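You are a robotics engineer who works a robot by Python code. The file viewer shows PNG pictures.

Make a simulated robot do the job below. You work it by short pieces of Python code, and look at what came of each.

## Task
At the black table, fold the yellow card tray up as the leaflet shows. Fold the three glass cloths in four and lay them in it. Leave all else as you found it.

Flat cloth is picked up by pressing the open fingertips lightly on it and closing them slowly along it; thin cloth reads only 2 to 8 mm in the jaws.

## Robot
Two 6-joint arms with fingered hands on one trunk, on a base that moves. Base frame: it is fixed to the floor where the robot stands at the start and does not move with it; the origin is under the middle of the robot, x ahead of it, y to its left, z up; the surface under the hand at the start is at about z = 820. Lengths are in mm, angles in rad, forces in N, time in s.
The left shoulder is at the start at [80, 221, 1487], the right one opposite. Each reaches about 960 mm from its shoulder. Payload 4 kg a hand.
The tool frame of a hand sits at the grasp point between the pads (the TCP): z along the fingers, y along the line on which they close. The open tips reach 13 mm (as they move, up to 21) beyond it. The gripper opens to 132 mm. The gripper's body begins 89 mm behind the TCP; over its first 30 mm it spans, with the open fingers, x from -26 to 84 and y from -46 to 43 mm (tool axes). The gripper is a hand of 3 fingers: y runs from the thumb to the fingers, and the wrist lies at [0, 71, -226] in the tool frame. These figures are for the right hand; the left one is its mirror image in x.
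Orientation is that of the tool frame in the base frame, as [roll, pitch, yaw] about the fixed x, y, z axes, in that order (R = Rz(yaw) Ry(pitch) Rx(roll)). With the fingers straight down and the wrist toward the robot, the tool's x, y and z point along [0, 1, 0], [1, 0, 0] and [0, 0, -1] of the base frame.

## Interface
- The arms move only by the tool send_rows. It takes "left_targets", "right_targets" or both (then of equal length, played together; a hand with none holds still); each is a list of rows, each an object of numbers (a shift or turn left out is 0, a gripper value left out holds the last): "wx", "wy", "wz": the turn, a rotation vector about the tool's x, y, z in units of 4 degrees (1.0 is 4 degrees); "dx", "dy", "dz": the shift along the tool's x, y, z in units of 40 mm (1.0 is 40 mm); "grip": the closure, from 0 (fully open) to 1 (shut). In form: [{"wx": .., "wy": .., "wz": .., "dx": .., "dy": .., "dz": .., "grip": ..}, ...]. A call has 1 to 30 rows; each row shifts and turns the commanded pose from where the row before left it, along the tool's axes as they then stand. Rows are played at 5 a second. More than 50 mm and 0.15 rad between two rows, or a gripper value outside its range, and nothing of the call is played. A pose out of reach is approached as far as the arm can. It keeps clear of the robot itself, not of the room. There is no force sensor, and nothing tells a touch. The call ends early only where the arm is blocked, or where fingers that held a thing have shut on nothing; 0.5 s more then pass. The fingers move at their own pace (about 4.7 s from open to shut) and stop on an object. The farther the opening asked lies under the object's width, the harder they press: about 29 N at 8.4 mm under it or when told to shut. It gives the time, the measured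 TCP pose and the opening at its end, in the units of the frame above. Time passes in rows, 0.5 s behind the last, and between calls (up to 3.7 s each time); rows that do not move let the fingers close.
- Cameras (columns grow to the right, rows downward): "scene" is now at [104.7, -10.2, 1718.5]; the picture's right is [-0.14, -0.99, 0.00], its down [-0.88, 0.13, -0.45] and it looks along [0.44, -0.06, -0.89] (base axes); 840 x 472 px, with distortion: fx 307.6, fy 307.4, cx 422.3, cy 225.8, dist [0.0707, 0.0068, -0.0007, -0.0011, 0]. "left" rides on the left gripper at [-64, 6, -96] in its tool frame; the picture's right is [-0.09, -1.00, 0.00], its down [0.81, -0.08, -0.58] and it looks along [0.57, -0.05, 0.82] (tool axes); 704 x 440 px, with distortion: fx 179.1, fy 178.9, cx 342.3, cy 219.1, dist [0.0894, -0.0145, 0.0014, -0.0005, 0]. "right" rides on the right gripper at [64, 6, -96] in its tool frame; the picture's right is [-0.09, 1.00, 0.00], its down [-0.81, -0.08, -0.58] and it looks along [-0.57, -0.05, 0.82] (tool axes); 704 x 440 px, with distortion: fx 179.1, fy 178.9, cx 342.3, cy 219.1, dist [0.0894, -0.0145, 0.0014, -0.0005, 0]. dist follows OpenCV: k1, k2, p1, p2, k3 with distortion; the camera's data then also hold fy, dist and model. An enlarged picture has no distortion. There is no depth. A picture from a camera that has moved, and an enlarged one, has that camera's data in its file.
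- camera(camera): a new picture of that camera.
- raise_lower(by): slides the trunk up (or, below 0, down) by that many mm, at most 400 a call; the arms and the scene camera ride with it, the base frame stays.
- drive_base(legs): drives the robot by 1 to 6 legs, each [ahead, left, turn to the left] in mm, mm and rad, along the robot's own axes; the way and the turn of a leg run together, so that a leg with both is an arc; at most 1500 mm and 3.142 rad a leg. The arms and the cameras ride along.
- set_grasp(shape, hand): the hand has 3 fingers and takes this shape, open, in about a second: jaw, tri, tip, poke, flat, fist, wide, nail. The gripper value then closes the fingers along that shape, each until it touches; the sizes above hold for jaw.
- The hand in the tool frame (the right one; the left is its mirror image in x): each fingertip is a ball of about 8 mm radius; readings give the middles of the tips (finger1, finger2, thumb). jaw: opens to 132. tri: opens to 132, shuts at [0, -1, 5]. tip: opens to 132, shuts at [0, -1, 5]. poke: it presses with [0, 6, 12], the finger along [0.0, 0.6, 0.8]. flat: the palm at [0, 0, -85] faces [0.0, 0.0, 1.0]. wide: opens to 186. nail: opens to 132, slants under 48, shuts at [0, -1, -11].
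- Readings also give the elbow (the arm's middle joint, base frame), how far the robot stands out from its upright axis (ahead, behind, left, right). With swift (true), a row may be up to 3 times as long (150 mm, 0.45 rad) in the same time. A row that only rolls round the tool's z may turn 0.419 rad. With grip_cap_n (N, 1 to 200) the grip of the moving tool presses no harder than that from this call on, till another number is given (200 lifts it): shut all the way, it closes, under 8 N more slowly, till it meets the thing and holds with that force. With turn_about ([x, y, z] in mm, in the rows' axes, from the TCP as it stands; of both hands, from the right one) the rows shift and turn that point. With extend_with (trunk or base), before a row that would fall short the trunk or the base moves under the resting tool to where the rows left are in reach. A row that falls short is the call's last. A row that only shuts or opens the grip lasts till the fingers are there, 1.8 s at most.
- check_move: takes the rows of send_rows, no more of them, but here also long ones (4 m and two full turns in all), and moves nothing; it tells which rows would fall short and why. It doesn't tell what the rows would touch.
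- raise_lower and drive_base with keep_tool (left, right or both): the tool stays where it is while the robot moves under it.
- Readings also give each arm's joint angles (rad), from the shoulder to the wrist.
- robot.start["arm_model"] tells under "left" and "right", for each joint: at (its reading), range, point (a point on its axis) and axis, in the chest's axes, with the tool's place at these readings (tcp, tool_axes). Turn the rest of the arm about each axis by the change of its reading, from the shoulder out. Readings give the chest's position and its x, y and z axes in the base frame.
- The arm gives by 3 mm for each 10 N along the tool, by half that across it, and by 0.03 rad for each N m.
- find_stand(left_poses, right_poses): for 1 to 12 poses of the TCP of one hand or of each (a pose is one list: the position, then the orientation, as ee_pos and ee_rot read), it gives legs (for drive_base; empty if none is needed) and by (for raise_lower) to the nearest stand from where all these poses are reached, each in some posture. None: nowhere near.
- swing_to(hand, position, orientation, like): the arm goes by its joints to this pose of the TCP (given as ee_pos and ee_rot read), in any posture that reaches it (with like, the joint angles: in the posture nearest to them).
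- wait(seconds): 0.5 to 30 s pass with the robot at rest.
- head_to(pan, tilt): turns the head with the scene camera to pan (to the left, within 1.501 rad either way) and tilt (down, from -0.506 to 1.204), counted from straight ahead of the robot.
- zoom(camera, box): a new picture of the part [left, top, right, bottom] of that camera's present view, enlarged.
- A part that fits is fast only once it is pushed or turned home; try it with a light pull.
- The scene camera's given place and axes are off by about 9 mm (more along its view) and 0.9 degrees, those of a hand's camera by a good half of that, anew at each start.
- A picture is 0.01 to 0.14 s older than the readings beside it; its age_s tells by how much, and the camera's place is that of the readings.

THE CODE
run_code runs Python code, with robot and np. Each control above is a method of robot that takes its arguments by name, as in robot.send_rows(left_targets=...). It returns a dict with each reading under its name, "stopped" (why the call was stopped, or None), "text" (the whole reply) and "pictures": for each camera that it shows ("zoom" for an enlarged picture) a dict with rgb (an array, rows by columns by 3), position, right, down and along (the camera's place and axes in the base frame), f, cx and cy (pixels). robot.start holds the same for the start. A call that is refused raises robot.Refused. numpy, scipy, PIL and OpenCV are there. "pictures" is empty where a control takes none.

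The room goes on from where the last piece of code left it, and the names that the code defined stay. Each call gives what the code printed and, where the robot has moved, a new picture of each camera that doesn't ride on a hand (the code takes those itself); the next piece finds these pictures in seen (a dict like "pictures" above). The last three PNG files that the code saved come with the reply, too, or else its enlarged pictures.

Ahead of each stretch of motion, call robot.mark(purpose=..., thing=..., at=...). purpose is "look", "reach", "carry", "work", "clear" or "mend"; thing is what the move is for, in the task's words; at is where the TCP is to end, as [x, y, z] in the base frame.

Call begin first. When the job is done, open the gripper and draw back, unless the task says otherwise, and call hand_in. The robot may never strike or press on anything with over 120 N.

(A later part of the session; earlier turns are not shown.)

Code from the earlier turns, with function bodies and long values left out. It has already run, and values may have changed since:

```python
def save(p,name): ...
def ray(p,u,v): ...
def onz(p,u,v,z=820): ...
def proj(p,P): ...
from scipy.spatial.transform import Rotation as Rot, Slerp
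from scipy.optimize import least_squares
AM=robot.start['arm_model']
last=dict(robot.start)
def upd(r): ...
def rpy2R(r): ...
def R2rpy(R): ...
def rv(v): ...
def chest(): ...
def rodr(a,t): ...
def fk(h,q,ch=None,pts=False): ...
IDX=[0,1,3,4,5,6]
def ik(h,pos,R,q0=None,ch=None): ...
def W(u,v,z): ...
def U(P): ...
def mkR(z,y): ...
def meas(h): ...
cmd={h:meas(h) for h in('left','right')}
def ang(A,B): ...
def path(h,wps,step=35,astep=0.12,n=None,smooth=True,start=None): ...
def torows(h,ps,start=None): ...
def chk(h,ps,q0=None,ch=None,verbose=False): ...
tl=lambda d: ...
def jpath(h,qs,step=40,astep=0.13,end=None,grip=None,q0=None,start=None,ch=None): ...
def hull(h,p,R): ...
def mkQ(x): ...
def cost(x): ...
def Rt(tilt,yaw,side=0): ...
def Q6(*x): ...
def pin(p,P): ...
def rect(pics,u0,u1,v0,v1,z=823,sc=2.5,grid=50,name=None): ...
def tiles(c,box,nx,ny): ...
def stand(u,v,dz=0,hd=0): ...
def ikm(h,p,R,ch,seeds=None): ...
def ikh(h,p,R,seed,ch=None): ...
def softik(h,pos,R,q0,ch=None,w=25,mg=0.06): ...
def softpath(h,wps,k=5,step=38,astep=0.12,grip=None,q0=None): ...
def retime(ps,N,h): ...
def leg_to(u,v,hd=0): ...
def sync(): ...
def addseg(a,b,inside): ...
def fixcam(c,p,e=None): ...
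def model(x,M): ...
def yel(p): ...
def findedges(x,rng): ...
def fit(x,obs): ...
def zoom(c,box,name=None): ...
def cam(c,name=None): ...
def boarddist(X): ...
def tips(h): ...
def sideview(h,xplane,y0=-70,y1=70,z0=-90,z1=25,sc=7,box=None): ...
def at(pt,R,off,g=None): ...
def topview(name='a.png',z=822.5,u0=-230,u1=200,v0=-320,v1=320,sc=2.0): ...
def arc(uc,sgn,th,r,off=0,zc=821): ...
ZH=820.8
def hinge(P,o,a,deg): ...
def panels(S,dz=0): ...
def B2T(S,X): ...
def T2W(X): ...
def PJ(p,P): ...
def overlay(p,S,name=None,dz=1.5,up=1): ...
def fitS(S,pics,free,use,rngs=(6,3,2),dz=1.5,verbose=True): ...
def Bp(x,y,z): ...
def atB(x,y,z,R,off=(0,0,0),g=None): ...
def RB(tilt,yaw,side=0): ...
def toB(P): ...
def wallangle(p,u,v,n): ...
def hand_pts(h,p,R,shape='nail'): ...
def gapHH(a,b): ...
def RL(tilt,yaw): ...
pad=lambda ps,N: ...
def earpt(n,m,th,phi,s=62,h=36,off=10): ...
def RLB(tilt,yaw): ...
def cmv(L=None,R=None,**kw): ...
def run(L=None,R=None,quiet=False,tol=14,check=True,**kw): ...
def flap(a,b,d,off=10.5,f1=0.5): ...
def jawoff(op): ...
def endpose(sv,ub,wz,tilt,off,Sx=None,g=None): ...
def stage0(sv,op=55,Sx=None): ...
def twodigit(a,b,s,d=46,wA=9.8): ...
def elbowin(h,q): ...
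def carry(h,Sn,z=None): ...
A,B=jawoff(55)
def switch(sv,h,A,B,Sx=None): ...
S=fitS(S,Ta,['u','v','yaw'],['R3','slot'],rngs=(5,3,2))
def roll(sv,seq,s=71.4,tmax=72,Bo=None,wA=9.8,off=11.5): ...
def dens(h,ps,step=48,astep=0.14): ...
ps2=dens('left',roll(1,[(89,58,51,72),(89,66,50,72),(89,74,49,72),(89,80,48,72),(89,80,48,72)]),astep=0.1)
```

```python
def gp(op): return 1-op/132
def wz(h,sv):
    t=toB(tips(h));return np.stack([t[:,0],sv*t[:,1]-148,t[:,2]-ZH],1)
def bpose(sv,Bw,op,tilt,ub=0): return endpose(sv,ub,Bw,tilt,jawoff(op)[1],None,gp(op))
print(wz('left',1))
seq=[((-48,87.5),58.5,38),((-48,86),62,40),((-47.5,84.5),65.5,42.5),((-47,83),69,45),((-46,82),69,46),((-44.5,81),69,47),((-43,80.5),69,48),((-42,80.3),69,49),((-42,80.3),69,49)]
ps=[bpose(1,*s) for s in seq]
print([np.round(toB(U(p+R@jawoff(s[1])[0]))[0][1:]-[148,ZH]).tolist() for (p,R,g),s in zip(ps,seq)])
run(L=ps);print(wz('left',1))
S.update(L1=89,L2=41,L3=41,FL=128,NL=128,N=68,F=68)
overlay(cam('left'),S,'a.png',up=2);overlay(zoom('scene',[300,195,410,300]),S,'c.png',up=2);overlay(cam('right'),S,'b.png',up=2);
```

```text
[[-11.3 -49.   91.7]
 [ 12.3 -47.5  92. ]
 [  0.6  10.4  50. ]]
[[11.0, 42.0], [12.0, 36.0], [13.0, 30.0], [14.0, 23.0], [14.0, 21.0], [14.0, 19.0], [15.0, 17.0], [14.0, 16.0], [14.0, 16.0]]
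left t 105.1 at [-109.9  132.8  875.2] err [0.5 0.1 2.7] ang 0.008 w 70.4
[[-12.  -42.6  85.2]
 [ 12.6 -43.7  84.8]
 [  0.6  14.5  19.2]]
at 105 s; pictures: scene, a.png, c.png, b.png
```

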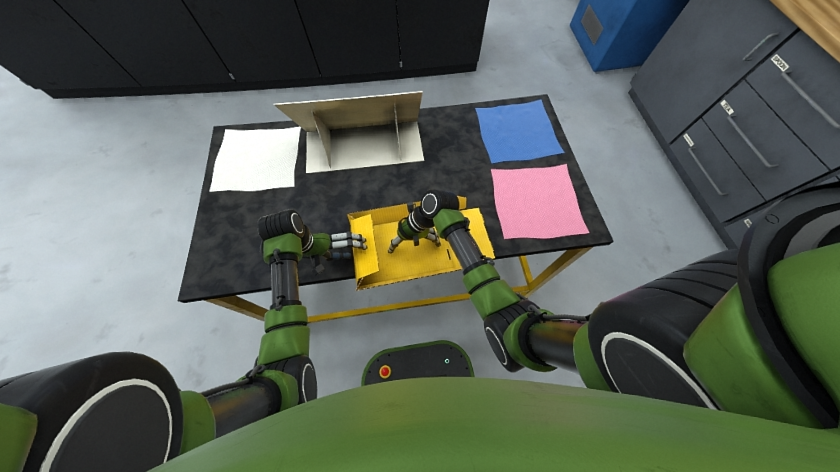

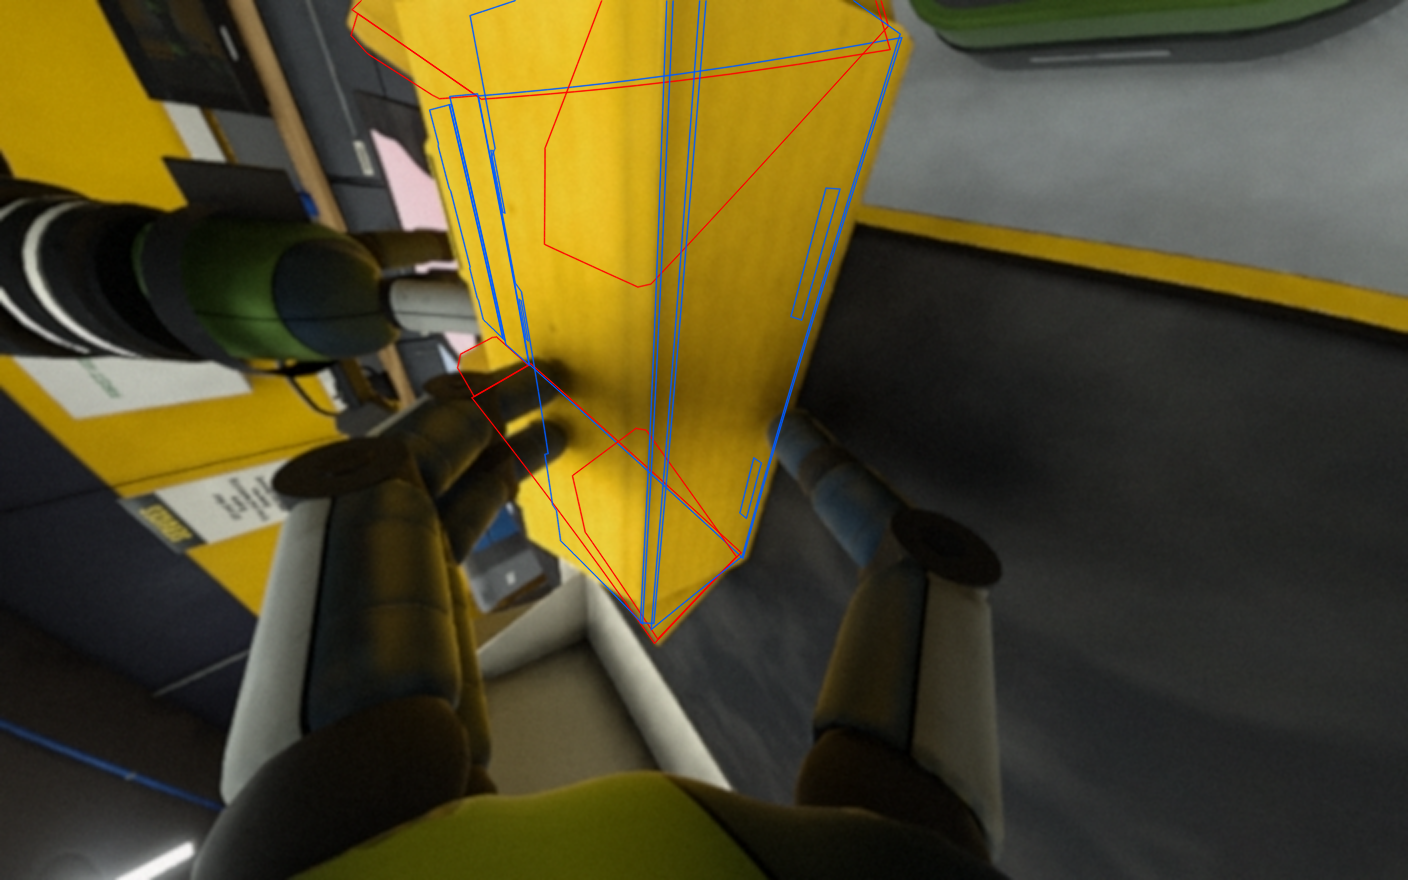

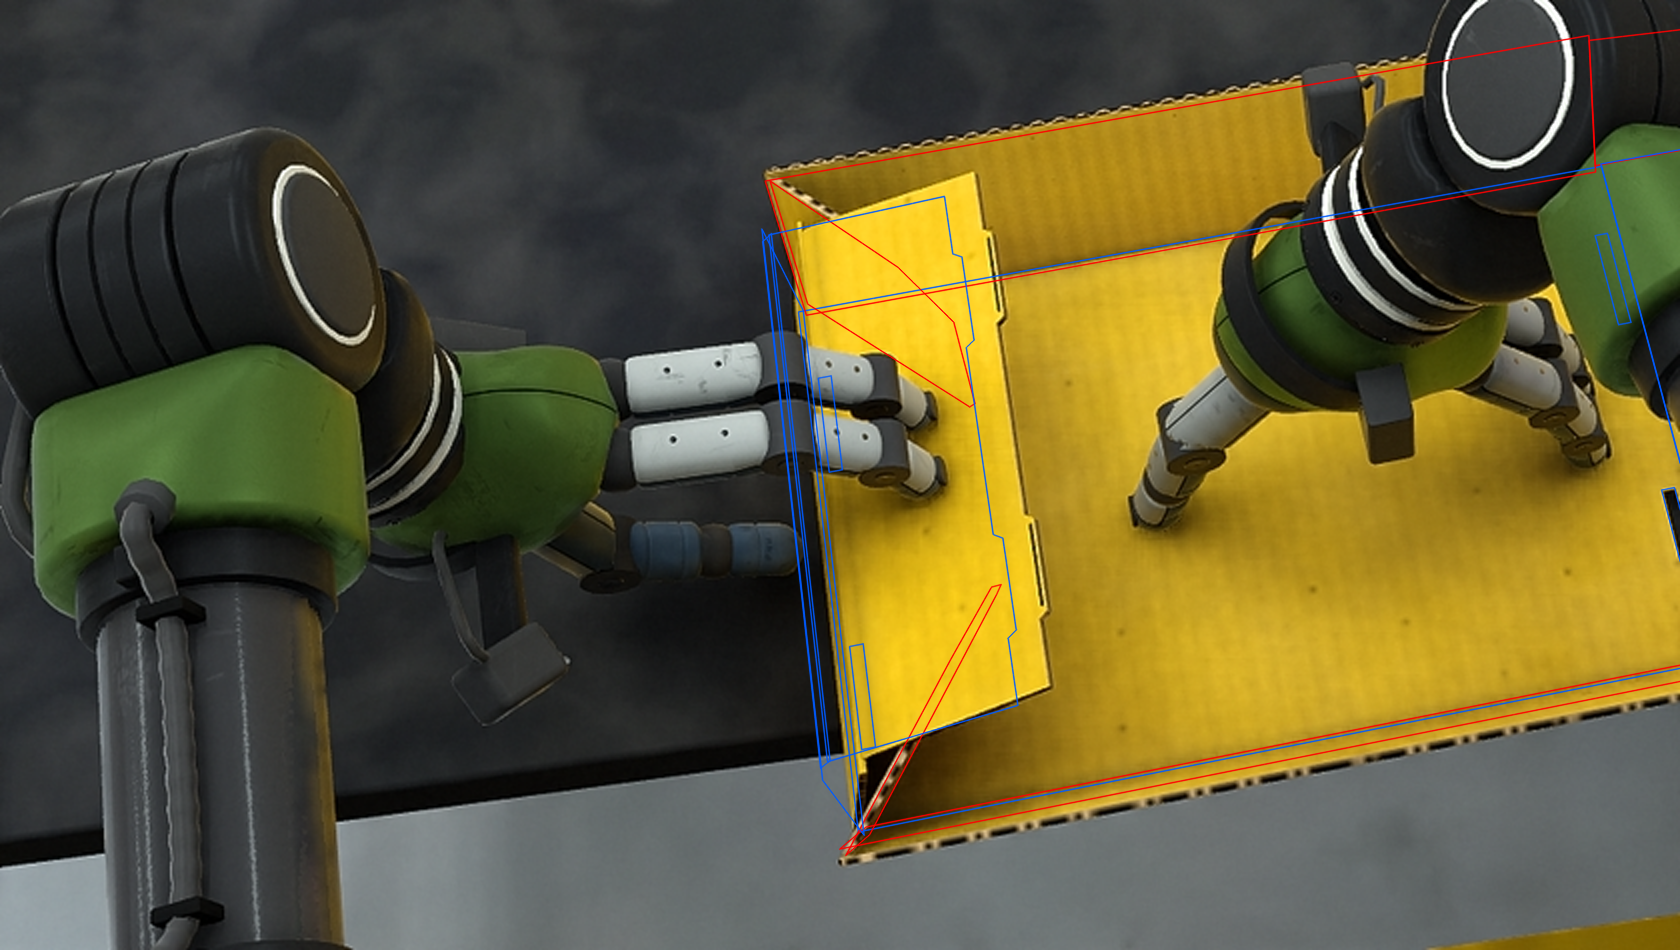

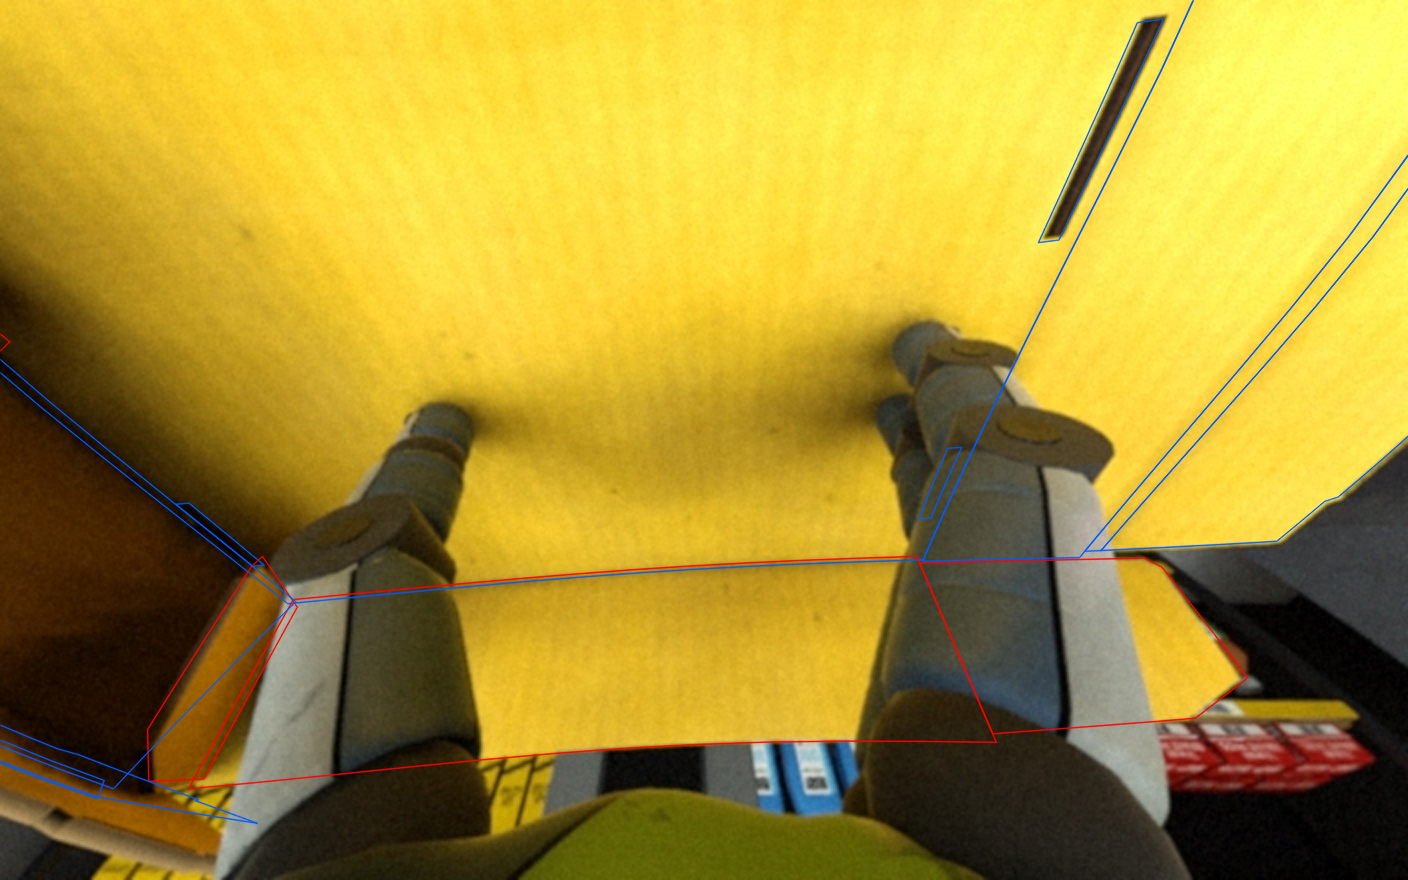

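```python
import inspect
print(S)
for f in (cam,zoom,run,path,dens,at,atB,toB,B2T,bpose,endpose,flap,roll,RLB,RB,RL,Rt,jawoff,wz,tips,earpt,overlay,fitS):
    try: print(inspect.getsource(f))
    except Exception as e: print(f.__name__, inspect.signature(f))
zoom('scene',[200,100,620,400],'a.png')
cam('left','b.png'); cam('right','c.png')
```

```text
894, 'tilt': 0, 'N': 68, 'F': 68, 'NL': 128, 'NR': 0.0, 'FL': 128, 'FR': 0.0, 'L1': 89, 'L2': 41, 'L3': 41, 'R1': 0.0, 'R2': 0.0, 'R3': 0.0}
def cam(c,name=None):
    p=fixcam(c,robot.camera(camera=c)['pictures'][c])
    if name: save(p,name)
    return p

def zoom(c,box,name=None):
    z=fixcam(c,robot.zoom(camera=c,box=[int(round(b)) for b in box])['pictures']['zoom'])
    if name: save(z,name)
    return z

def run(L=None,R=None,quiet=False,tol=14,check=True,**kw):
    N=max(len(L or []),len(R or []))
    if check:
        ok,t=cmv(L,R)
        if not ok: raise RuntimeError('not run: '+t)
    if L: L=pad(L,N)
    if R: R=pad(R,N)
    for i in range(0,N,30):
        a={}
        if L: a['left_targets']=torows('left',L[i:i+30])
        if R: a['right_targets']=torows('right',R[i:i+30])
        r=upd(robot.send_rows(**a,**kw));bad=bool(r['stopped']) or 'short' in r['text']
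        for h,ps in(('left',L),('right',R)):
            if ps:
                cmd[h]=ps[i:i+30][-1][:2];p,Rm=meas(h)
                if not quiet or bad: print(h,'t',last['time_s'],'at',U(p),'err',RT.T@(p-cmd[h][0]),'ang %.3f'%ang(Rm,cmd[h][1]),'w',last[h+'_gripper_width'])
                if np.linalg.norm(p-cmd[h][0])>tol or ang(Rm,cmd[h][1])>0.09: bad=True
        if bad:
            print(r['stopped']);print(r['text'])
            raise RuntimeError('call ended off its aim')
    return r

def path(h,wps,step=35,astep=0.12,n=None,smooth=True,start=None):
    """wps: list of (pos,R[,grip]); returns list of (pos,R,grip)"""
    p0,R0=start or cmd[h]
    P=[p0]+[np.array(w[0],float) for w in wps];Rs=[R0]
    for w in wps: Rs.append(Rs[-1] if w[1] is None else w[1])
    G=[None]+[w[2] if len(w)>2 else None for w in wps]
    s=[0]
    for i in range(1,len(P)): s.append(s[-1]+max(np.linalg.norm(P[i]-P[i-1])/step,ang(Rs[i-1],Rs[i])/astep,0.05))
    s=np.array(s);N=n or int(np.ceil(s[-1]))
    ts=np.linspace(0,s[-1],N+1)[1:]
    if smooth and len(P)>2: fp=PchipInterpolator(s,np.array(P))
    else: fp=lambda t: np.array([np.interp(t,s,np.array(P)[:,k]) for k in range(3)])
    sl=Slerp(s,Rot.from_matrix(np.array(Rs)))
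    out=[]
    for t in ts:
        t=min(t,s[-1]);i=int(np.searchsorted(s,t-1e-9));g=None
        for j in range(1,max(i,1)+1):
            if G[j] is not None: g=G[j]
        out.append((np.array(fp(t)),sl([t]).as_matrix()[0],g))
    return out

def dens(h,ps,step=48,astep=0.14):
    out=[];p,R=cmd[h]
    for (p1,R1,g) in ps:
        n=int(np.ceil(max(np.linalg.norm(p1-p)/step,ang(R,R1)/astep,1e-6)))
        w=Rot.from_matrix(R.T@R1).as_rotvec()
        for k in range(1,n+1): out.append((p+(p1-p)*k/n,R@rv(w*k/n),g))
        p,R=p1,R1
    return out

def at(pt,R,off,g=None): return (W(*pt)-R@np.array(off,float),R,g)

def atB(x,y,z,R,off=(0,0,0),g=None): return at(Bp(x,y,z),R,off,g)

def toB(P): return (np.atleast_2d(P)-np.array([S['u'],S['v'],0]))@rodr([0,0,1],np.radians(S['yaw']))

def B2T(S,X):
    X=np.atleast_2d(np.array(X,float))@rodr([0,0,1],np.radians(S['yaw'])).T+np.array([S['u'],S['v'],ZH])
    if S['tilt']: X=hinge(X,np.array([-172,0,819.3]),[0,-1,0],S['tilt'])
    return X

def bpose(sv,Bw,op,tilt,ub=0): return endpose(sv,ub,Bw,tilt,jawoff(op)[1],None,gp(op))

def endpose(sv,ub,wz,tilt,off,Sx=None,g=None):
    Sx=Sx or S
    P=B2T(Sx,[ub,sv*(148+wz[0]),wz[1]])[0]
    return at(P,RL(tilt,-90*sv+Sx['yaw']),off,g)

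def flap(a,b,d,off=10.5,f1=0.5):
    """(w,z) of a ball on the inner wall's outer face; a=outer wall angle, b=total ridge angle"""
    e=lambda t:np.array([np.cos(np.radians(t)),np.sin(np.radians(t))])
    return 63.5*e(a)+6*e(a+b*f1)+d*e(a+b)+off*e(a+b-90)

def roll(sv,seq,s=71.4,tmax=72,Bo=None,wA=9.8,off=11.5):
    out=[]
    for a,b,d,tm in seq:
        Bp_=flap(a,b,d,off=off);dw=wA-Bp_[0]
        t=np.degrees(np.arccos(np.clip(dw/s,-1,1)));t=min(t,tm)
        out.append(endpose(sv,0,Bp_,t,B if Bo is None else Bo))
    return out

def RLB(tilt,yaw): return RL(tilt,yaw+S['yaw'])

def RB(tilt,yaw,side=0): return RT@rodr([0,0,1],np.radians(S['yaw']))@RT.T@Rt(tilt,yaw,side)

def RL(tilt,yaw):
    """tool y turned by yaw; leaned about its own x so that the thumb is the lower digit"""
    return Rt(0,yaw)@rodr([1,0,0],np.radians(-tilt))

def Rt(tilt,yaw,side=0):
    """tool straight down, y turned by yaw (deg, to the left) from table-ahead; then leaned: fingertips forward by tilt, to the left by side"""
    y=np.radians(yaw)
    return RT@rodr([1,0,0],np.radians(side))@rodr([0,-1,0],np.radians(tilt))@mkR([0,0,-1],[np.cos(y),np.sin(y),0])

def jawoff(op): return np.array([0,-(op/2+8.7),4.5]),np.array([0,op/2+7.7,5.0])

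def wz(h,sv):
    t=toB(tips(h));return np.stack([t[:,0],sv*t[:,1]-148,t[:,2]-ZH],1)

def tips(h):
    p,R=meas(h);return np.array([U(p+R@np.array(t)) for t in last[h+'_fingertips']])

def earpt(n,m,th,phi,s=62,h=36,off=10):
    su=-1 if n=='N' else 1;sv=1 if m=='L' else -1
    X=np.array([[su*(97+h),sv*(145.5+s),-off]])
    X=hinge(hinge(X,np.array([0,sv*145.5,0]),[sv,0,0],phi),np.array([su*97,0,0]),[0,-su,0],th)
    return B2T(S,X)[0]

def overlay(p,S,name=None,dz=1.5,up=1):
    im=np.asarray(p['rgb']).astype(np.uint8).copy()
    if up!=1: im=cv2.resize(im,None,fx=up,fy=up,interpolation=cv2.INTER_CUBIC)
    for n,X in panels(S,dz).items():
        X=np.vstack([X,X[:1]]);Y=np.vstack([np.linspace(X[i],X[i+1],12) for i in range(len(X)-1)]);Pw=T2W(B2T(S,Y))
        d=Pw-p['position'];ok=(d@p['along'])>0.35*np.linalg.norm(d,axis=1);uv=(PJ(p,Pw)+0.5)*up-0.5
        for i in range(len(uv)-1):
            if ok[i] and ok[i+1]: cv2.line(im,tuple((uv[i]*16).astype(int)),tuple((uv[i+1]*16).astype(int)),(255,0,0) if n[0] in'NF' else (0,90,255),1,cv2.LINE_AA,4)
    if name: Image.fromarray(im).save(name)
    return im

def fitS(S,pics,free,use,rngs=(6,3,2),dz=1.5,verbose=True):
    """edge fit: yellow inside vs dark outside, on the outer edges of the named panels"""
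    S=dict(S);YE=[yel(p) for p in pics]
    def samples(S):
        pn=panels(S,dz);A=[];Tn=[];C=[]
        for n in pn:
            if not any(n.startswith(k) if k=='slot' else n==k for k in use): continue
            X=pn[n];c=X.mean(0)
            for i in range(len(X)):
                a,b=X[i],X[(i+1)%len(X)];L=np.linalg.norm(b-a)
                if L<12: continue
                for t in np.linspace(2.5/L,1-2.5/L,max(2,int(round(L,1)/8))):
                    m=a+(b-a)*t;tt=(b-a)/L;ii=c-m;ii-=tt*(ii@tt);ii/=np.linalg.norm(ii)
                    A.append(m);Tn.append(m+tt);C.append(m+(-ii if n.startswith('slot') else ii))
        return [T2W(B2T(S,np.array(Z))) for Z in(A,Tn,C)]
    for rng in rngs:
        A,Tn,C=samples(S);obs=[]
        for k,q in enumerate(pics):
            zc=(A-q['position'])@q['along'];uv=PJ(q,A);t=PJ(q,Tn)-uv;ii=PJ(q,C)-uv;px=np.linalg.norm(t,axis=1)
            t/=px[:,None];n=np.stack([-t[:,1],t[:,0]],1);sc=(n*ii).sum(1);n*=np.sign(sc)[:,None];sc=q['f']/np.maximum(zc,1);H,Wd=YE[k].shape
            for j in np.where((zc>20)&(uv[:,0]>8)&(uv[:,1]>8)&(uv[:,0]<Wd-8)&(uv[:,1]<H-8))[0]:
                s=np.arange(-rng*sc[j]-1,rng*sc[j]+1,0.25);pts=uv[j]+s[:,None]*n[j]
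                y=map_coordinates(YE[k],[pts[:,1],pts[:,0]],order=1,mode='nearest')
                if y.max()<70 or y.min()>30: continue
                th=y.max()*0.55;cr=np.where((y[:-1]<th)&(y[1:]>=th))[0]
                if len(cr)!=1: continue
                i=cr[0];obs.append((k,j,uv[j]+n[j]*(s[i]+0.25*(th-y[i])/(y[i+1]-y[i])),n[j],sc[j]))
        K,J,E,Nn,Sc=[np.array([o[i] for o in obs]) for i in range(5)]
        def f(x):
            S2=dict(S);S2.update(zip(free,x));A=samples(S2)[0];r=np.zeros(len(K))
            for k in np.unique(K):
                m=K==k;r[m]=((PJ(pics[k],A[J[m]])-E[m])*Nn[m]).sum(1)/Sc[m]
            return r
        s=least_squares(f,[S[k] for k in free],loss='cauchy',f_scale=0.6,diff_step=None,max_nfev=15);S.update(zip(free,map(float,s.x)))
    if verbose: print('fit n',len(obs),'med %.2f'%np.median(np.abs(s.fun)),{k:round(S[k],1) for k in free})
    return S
at 105 s; pictures: a.png, b.png, c.png
```

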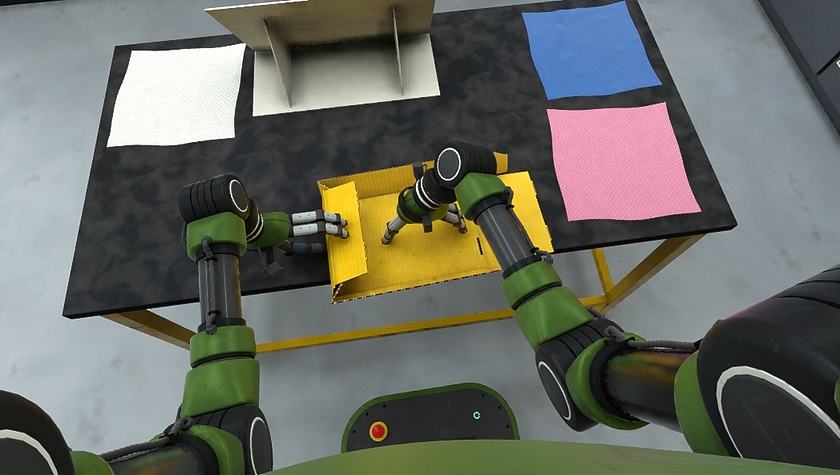

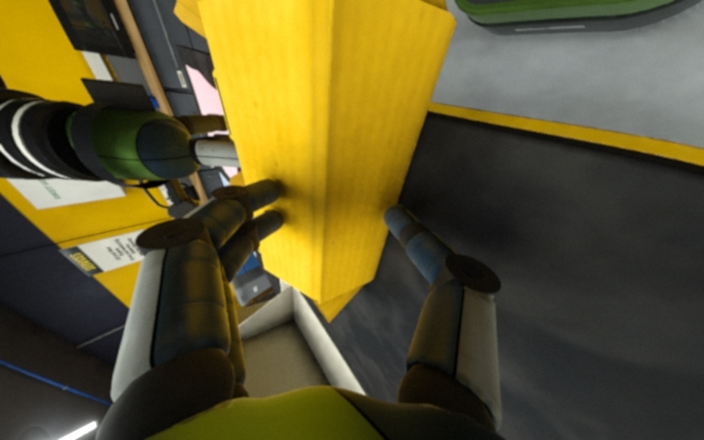

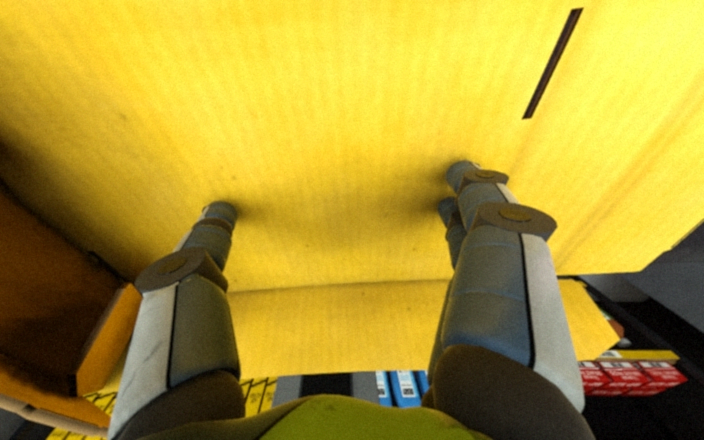

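```python
print(S); print(wz('left',1)); print(toB(tips('right')))
z1=zoom('scene',[290,160,430,320],'a.png')
z2=zoom('right',[0,150,260,440],'b.png')
```

```text
{'u': -101.79310218059723, 'v': -4.437744553755509, 'yaw': 3.6077553771373894, 'tilt': 0, 'N': 68, 'F': 68, 'NL': 128, 'NR': 0.0, 'FL': 128, 'FR': 0.0, 'L1': 89, 'L2': 41, 'L3': 41, 'R1': 0.0, 'R2': 0.0, 'R3': 0.0}
[[-12.  -42.6  85.2]
 [ 12.6 -43.7  84.8]
 [  0.6  14.5  19.2]]
[[   9.5 -115.6  829.7]
 [ -14.6 -115.9  829.3]
 [  -4.4   33.7  830.7]]
at 105 s; pictures: a.png, b.png
```

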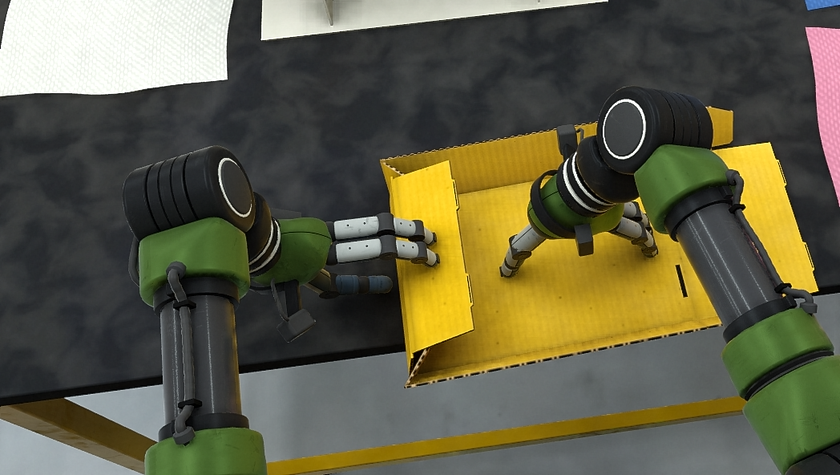

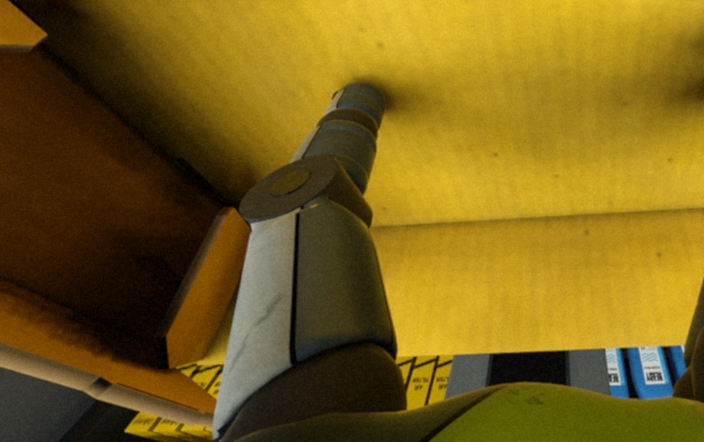

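```python
TH=np.array([0,-75.,4.])
Rf=RB(0,-82)
p0,R0=cmd['right']
wps=[(p0+[0,0,35],R0),atB(45,60,902,RB(0,-87),TH),atB(125,100,903,Rf,TH),atB(141,108,888,Rf,TH),atB(138,110,869,Rf,TH)]
ps=path('right',wps,step=38)
ps2=path('right',[atB(110.5,110,869,Rf,TH)],step=7,start=ps[-1][:2])
for p,R,g in ps+ps2: print(toB(U(p+R@TH))[0].round(0), toB(U(p+R@np.array([-12,74,5.])))[0].round(0))
print(cmv(None,ps+ps2))
```

```text
[ -7.  33. 859.] [ -17. -116.  859.]
[ 10.  42. 886.] [   3. -107.  885.]
[ 42.  59. 902.] [ 38. -91. 901.]
[ 71.  73. 903.] [ 72. -76. 902.]
[103.  89. 903.] [108. -61. 902.]
[131. 103. 901.] [140. -46. 900.]
[138. 110. 869.] [147. -39. 868.]
[131. 110. 869.] [140. -39. 868.]
[124. 110. 869.] [133. -39. 868.]
[117. 110. 869.] [126. -39. 868.]
[110. 110. 869.] [119. -39. 868.]
(True, 'every row is in reach')
at 105 s; pictures: scene
```

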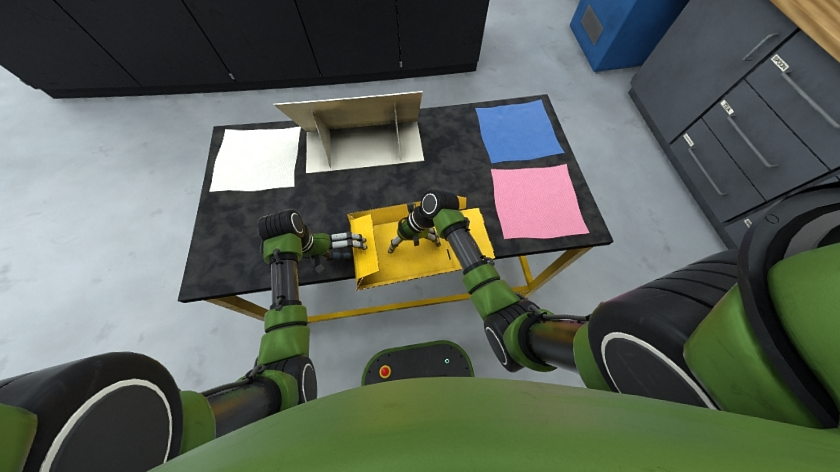

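```python
wps=[(p0+[0,0,35],R0),atB(45,42,902,RB(0,-87),TH),atB(118,60,904,Rf,TH),atB(142,92,890,Rf,TH),atB(138,110,869,Rf,TH)]
ps=path('right',wps,step=36)
ps2=path('right',[atB(110.5,110,869,Rf,TH)],step=7,start=ps[-1][:2])
for p,R,g in ps+ps2: print(toB(U(p+R@TH))[0].round(0), toB(U(p+R@np.array([-12,74,5.])))[0].round(0))
robot.mark(purpose='work',thing='far long wall of the yellow card tray',at=list(map(float,ps2[-1][0])))
run(R=ps+ps2)
print(wz('left',1)); print(toB(tips('right')))
z1=zoom('scene',[290,160,430,320],'a.png')
cam('left','b.png'); cam('right','c.png')
```

```text
[ -7.  33. 856.] [ -17. -116.  856.]
[  6.  35. 882.] [  -1. -114.  882.]
[ 37.  40. 901.] [  32. -109.  900.]
[ 65.  47. 903.] [  65. -103.  902.]
[ 96.  54. 904.] [101. -95. 903.]
[123.  62. 904.] [132. -87. 903.]
[142.  89. 892.] [151. -60. 891.]
[138. 110. 869.] [147. -39. 868.]
[131. 110. 869.] [140. -39. 868.]
[124. 110. 869.] [133. -39. 868.]
[117. 110. 869.] [126. -39. 868.]
[110. 110. 869.] [119. -39. 868.]
right t 108.2 at [ 19.7  39.8 873.8] err [3.  1.  0.8] ang 0.015 w 131.8
[[-12.  -40.   80.5]
 [ 13.1 -41.3  80.7]
 [  0.3  15.3  18.1]]
[[145.3 -35.6 868.9]
 [121.2 -38.4 867. ]
 [115.4 111.3 871.3]]
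at 108 s; pictures: scene, a.png, b.png, c.png
```

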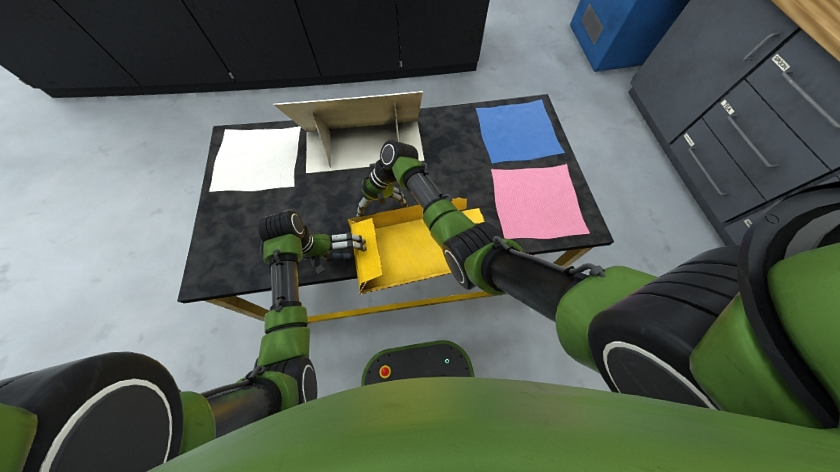

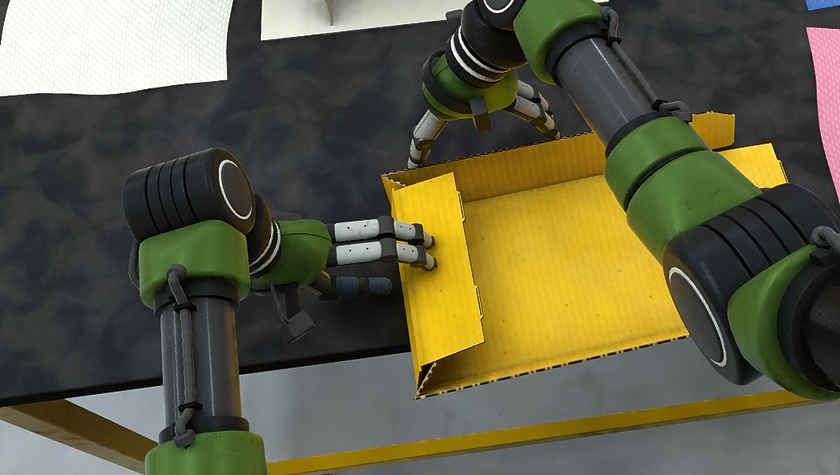

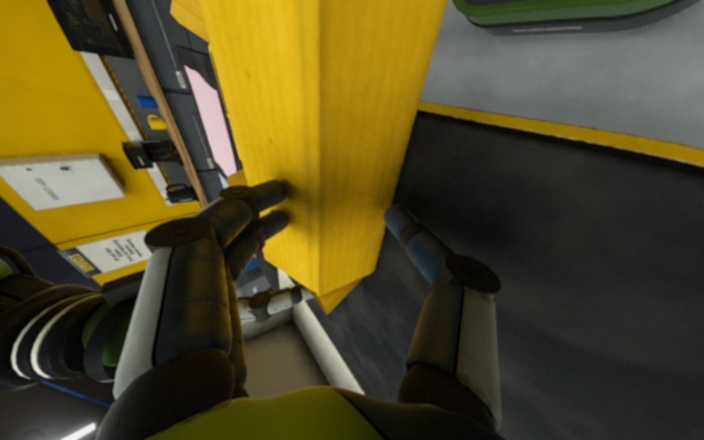

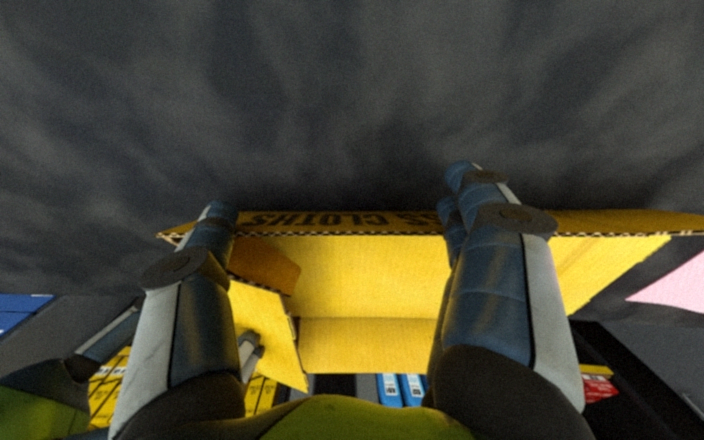

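```python
z1=zoom('scene',[320,180,510,310])
z2=zoom('right',[130,170,400,420])
z3=zoom('left',[170,0,470,340])
S0=dict(S)
S1=dict(S,u=S['u']-9,yaw=S['yaw']+2.5,L1=95,L2=38,L3=38,N=65,F=68)
S1=fitS(S1,[z1],['u','v','yaw'],['R1','R2','R3','slot'],rngs=(10,5,3))
overlay(z1,S1,'a.png'); overlay(z2,S1,'b.png'); overlay(z3,S1,'c.png')
print(meas('left')[0]-cmd['left'][0], np.degrees(Rot.from_matrix(cmd['left'][1].T@meas('left')[1]).as_rotvec()))
```

```text
fit n 11 med 0.05 {'u': -109.9, 'v': 2.0, 'yaw': 5.3}
[0.4 0.7 1.5] [-0.3 -0.2  0.1]
at 108 s; pictures: a.png, b.png, c.png
```

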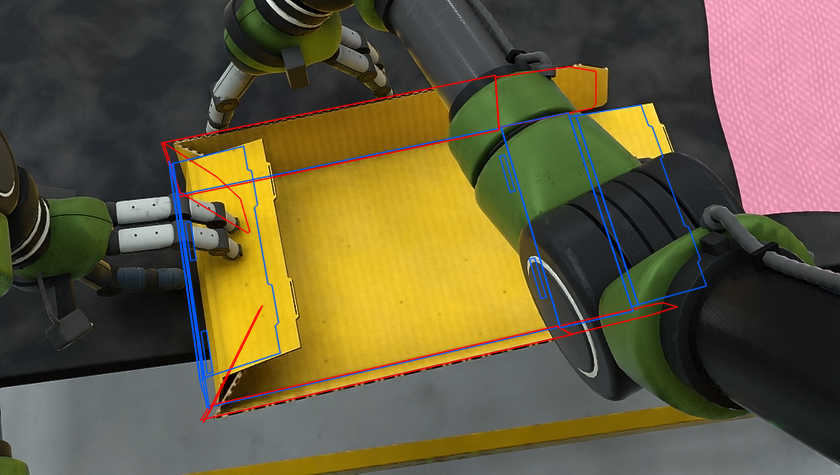

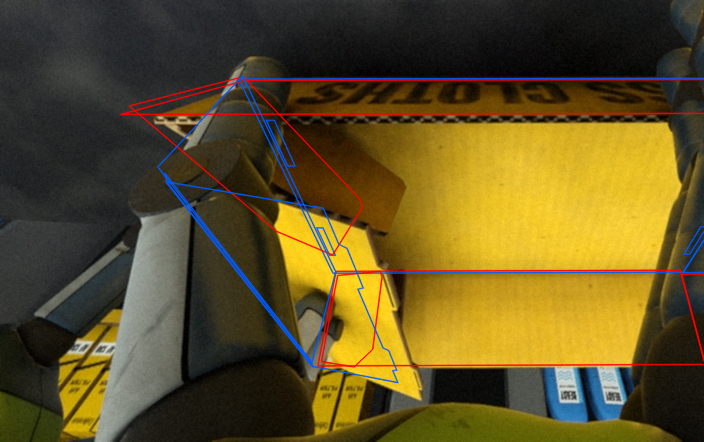

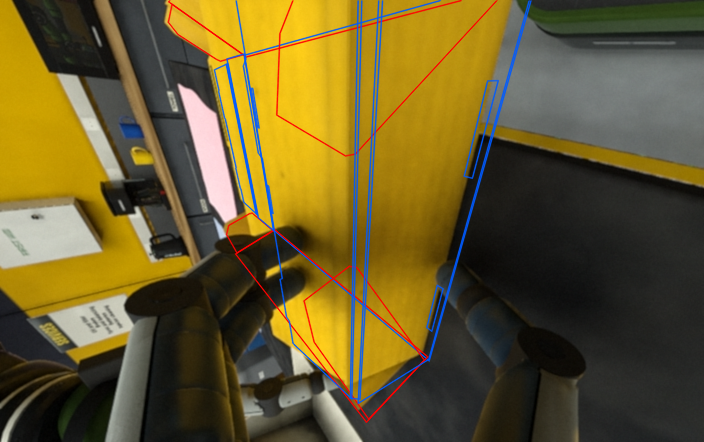

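```python
def pfit(S,obs,free,lines=(),verbose=True):
    S=dict(S)
    def f(x):
        S2=dict(S);S2.update(zip(free,x));r=[];c={}
        for p,n,i,dz,px in obs:
            if dz not in c: c[dz]=panels(S2,dz)
            X=T2W(B2T(S2,c[dz][n][i]));d=((X-p['position'])@p['along'])[0]
            r+=list((PJ(p,X)[0]-px)*d/p['f'])
        for p,n,(i,j),dz,px in lines:
            if dz not in c: c[dz]=panels(S2,dz)
            X=T2W(B2T(S2,c[dz][n][[i,j]]));d=((X-p['position'])@p['along']).mean()
            a=X[0]-p['position'];b=X[1]-p['position'];nn=np.cross(a,b);nn/=np.linalg.norm(nn)
            rr=ray(p,*px) if len(inspect.signature(ray).parameters)>2 else ray(p,px)
            rr=np.array(rr).reshape(-1,3)[-1];r.append(nn@rr/np.linalg.norm(rr)*d)
        return np.array(r)
    s=least_squares(f,[S[k] for k in free],loss='soft_l1');S.update(zip(free,map(float,s.x)))
    if verbose: print({k:round(S[k],1) for k in free});print(s.fun.round(1))
    return S
obs=[(z1,'F',1,0,(175,144)),(z1,'N',1,0,(214,416)),(z1,'L3',1,-1.5,(262,139)),(z1,'L3',10,-1.5,(300,348)),(z1,'R3',1,1.5,(653,103)),(z1,'FR',3,1.5,(607,66)),
 (z2,'F',1,0,(157,120)),(z2,'L3',1,-1.5,(353,222)),(z2,'L3',10,-1.5,(421,400)),(z2,'FL',4,1.5,(405,183))]
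S1['L2']=38
S2=pfit(S1,obs,['u','v','yaw','F','N','L1','L3','FL'])
overlay(z1,S2,'a.png'); overlay(z2,S2,'b.png'); overlay(z3,S2,'c.png')
```

```text
{'u': -110.4, 'v': -9.0, 'yaw': 5.5, 'F': 70.1, 'N': 68.2, 'L1': 100.9, 'L3': 26.1, 'FL': 140.4}
[-0.8 -1.1  0.9 -0.1 -1.1  0.2 -0.  -0.8 -1.2 -0.4  0.6  3.8 -0.7  0.2
  2.9  3.1 -0.3 -0.8  1.   0.7]
at 108 s; pictures: a.png, b.png, c.png
```

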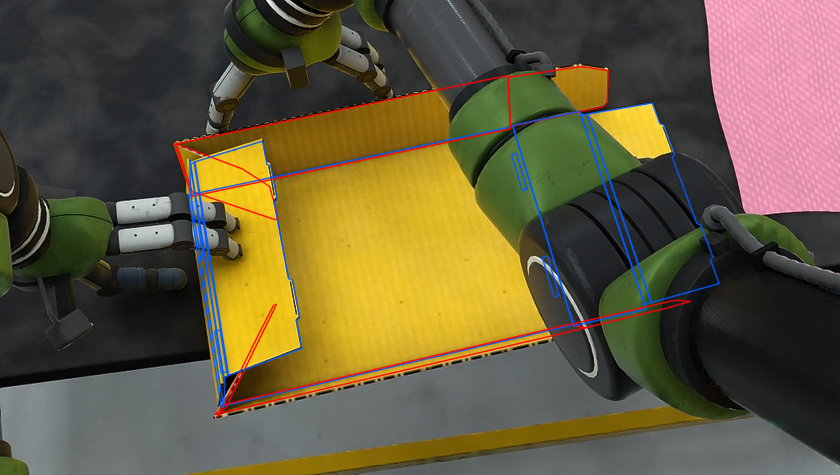

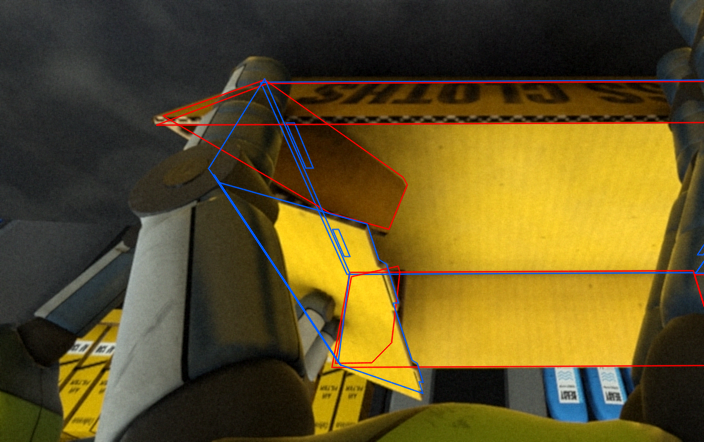

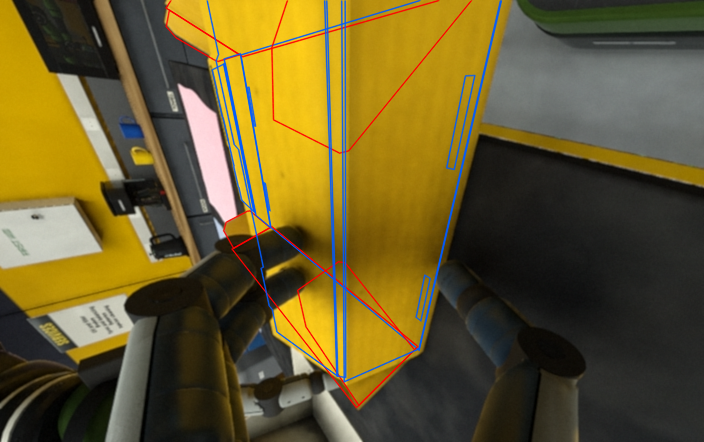

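```python
S.update(S2)
print(last['left_fingertips'],last['left_gripper_width'],last['right_fingertips'])
FI=np.array([0,74.,5.])
p0,R0=cmd['right']
print(toB(U(p0)))
Rg=RB(16,180)
wps=[atB(138,36,890,RB(0,-86)),atB(128,28,912,RB(0,-108)),atB(98,22,920,RB(5,-145)),atB(68,24,905,RB(13,-174)),atB(-6,25,845,Rg,FI),atB(-6,25,823,Rg,FI)]
ps=path('right',wps,step=36,astep=0.145)
for p,R,g in ps: print(toB(U(p+R@TH))[0].round(0), toB(U(p+R@np.array([-12,74,5.])))[0].round(0), toB(U(p+R@np.array([12,74,5.])))[0].round(0))
print(cmv(None,ps))
# second stage pose check
Rn=RB(-16,180)
q=path('right',[atB(-10,25,930,RB(0,180)),atB(6,25,823,Rn,TH)],start=ps[-1][:2],step=48,astep=0.145)
print(len(ps),len(q),cmv(None,ps+q))
```

```text
[[-12.1, 40.4, 5.2], [13.0, 41.4, 5.9], [0.0, -43.0, 3.9]] 66.7 [[12.1, 74.2, 4.7], [-12.2, 74.0, 6.5], [0.9, -75.3, 2.8]]
[[131.   35.5 873. ]]
[138. 110. 893.] [126. -39. 892.] [150. -39. 892.]
[145. 105. 902.] [112. -40. 901.] [135. -44. 901.]
[150. 100. 907.] [ 97. -39. 906.] [120. -46. 906.]
[155.  95. 911.] [ 82. -35. 908.] [104. -45. 909.]
[158.  89. 915.] [ 68. -30. 910.] [ 88. -43. 910.]
[160.  81. 918.] [ 53. -24. 910.] [ 72. -39. 911.]
[160.  72. 920.] [ 40. -16. 910.] [ 56. -35. 911.]
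[159.  62. 922.] [ 28.  -8. 908.] [ 41. -29. 909.]
[155.  53. 924.] [ 17.   1. 904.] [ 27. -21. 905.]
[150.  44. 923.] [  6.  12. 897.] [ 13. -11. 898.]
[144.  36. 920.] [ -2.  24. 888.] [  2.   0. 888.]
[138.  28. 901.] [ -6.  34. 862.] [ -5.  10. 862.]
[137.  25. 865.] [ -6.  37. 823.] [ -6.  13. 823.]
(False, 'right hand would fall short: row 9, 10, 11, 12, 13 (row 9: joint 6 at its end (1 is at the shoulder); short by 3.0 mm and 0.052 rad; another posture of the arm reaches the last pose; with extend_with the robot looks for a place from which the rows are in reach)')
13 5 (False, 'right hand would fall short: row 9, 10, 11, 12, 13, 14, 15, 16, 17, 18 (row 9: joint 6 at its end (1 is at the shoulder); short by 3.0 mm and 0.052 rad; another posture of the arm reaches the last pose; with extend_with the robot looks for a place from which the rows are in reach)')
at 108 s; pictures: scene
```

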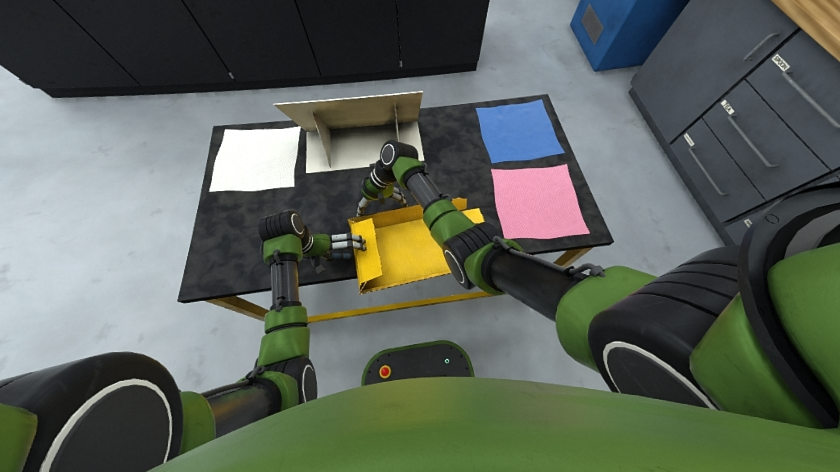

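```python
print(np.round(last['right_joint angles'],2), np.round(AM['right']['range'],2), IDX)
def follow(h,ps,q0=None):
    q=np.array(last[h+'_joint angles'] if q0 is None else q0);rg=np.array(AM[h]['range']);worst=0;mm=np.ones(6)*9;el=-999
    for (p,R,g) in ps:
        q,e=ik(h,p,R,q,None);worst=max(worst,e);mm=np.minimum(mm,np.minimum(q-rg[:,0],rg[:,1]-q)[IDX])
    return q,worst,mm
def RW(yaw,tl,lean=0): return RLB(tl,yaw)@rodr([0,1,0],np.radians(lean))
for name,yaw,tl,pt,off in [('far thumb out',-140,-16,(135,50,868),TH),('far thumb out',-130,-16,(135,50,868),TH),('far fing out',0,16,(135,20,868),FI),('far fing out',-30,16,(135,0,868),FI),('far fing out',-45,16,(135,-30,868),FI),
   ('near fing out',-140,16,(-135,-40,868),FI),('near fing out',-130,16,(-135,-40,868),FI),('near thumb out',-50,-16,(-135,50,868),TH),('near thumb out',-35,-16,(-135,50,868),TH)]:
    for lean in(-15,0,15):
        R=RW(yaw,tl,lean);e=atB(*pt,R,off);q,w,mm=follow('right',path('right',[e],step=60,astep=0.2))
        print(name,yaw,lean,'err %.1f'%w,mm.round(2),q[IDX].round(2))
```

```text
[-0.3  0.5  0.   0.9  0.7 -1.4  1.6] [[-1.9  1.9]
 [-1.1  2.2]
 [ 0.   0. ]
 [ 0.   2.6]
 [-2.9  2.9]
 [-2.   2. ]
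 [-3.   3. ]] [0, 1, 3, 4, 5, 6]
far thumb out -140 -15 err 0.0 [1.6 1.3 1.  1.9 0.7 0.8] [-0.2  0.1  1.3  0.9 -0.9  2.2]
far thumb out -140 0 err 0.0 [1.5 1.2 1.  2.1 0.7 0.7] [-0.3  0.   1.4  0.6 -0.7  2.4]
far thumb out -140 15 err 0.0 [1.4 1.1 1.1 2.2 0.8 0.3] [-0.5 -0.   1.5  0.1 -0.5  2.7]
far thumb out -130 -15 err 0.0 [1.6 1.4 0.9 1.9 0.7 1. ] [-0.2  0.2  1.2  1.  -1.   2. ]
far thumb out -130 0 err 0.0 [1.6 1.2 1.  2.  0.7 0.9] [-0.3  0.1  1.4  0.8 -0.8  2.1]
far thumb out -130 15 err 0.0 [1.5 1.1 1.1 2.1 0.8 0.8] [-0.4  0.   1.5  0.6 -0.6  2.2]
far fing out 0 -15 err 0.0 [1.3 1.6 0.8 2.2 0.1 1.5] [-0.6  0.5  1.   0.  -1.9  0.6]
far fing out 0 0 err 0.0 [1.4 1.5 0.9 2.2 0.1 1.6] [-0.5  0.4  1.1  0.2 -1.9  0.4]
far fing out 0 15 err 0.0 [1.5 1.5 0.9 2.2 0.1 1.6] [-0.4  0.3  1.2  0.3 -1.9  0.2]
far fing out -30 -15 err 0.0 [1.3 1.6 0.7 2.2 0.3 1.5] [-0.6  0.6  0.7  0.2 -1.7  1.1]
far fing out -30 0 err 0.0 [1.4 1.6 0.9 2.2 0.3 1.5] [-0.5  0.4  1.1  0.3 -1.7  0.9]
far fing out -30 15 err 0.0 [1.4 1.4 0.9 2.2 0.4 1.5] [-0.4  0.3  1.3  0.5 -1.6  0.7]
far fing out -45 -15 err 0.0 [1.4 1.5 0.6 2.2 0.4 1.5] [-0.5  0.7  0.6  0.3 -1.6  1.3]
far fing out -45 0 err 0.0 [1.4 1.6 0.9 2.2 0.4 1.5] [-0.5  0.4  1.1  0.4 -1.6  1.2]
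far fing out -45 15 err 0.0 [1.5 1.4 1.  2.2 0.5 1.5] [-0.4  0.2  1.3  0.5 -1.5  1. ]
near fing out -140 -15 err 0.0 [1.4 1.1 1.  2.2 0.7 0.1] [-0.5 -0.   1.6  0.3 -1.3  2.9]
near fing out -140 0 err 0.0 [1.3 1.1 0.9 2.2 0.7 0.1] [-0.6 -0.1  1.7  0.1 -1.2  3. ]
near fing out -140 15 err 5.3 [1.1 1.1 0.9 2.2 0.7 0. ] [-0.8 -0.1  1.7 -0.2 -1.2  3. ]
near fing out -130 -15 err 0.0 [1.4 1.1 1.  2.2 0.6 0.3] [-0.5 -0.   1.6  0.4 -1.3  2.7]
near fing out -130 0 err 0.0 [1.2 1.1 0.9 2.2 0.7 0.2] [-0.6 -0.1  1.7  0.1 -1.2  2.8]
near fing out -130 15 err 0.0 [1.1 1.1 0.9 2.3 0.7 0.1] [-0.8 -0.1  1.7 -0.1 -1.1  2.9]
near thumb out -50 -15 err 7.6 [1.5 1.4 1.  2.  0.  1.5] [-0.3  0.2  1.2  0.8 -2.   1.3]
near thumb out -50 0 err 0.0 [1.6 1.2 1.1 2.  0.1 1.5] [-0.3  0.1  1.4  0.9 -1.9  1.2]
near thumb out -50 15 err 0.0 [1.6 1.1 1.  1.9 0.2 1.5] [-0.2 -0.1  1.6  0.9 -1.8  1. ]
near thumb out -35 -15 err 27.9 [1.4 1.5 0.9 2.1 0.  1.5] [-0.4  0.4  0.9  0.7 -2.   1.1]
near thumb out -35 0 err 12.5 [1.5 1.3 1.  2.1 0.  1.5] [-0.3  0.2  1.3  0.8 -2.   1. ]
near thumb out -35 15 err 0.0 [1.6 1.2 1.  2.  0.  1.5] [-0.2  0.1  1.4  0.9 -2.   0.8]
at 108 s; pictures: none, as the robot has not moved
```

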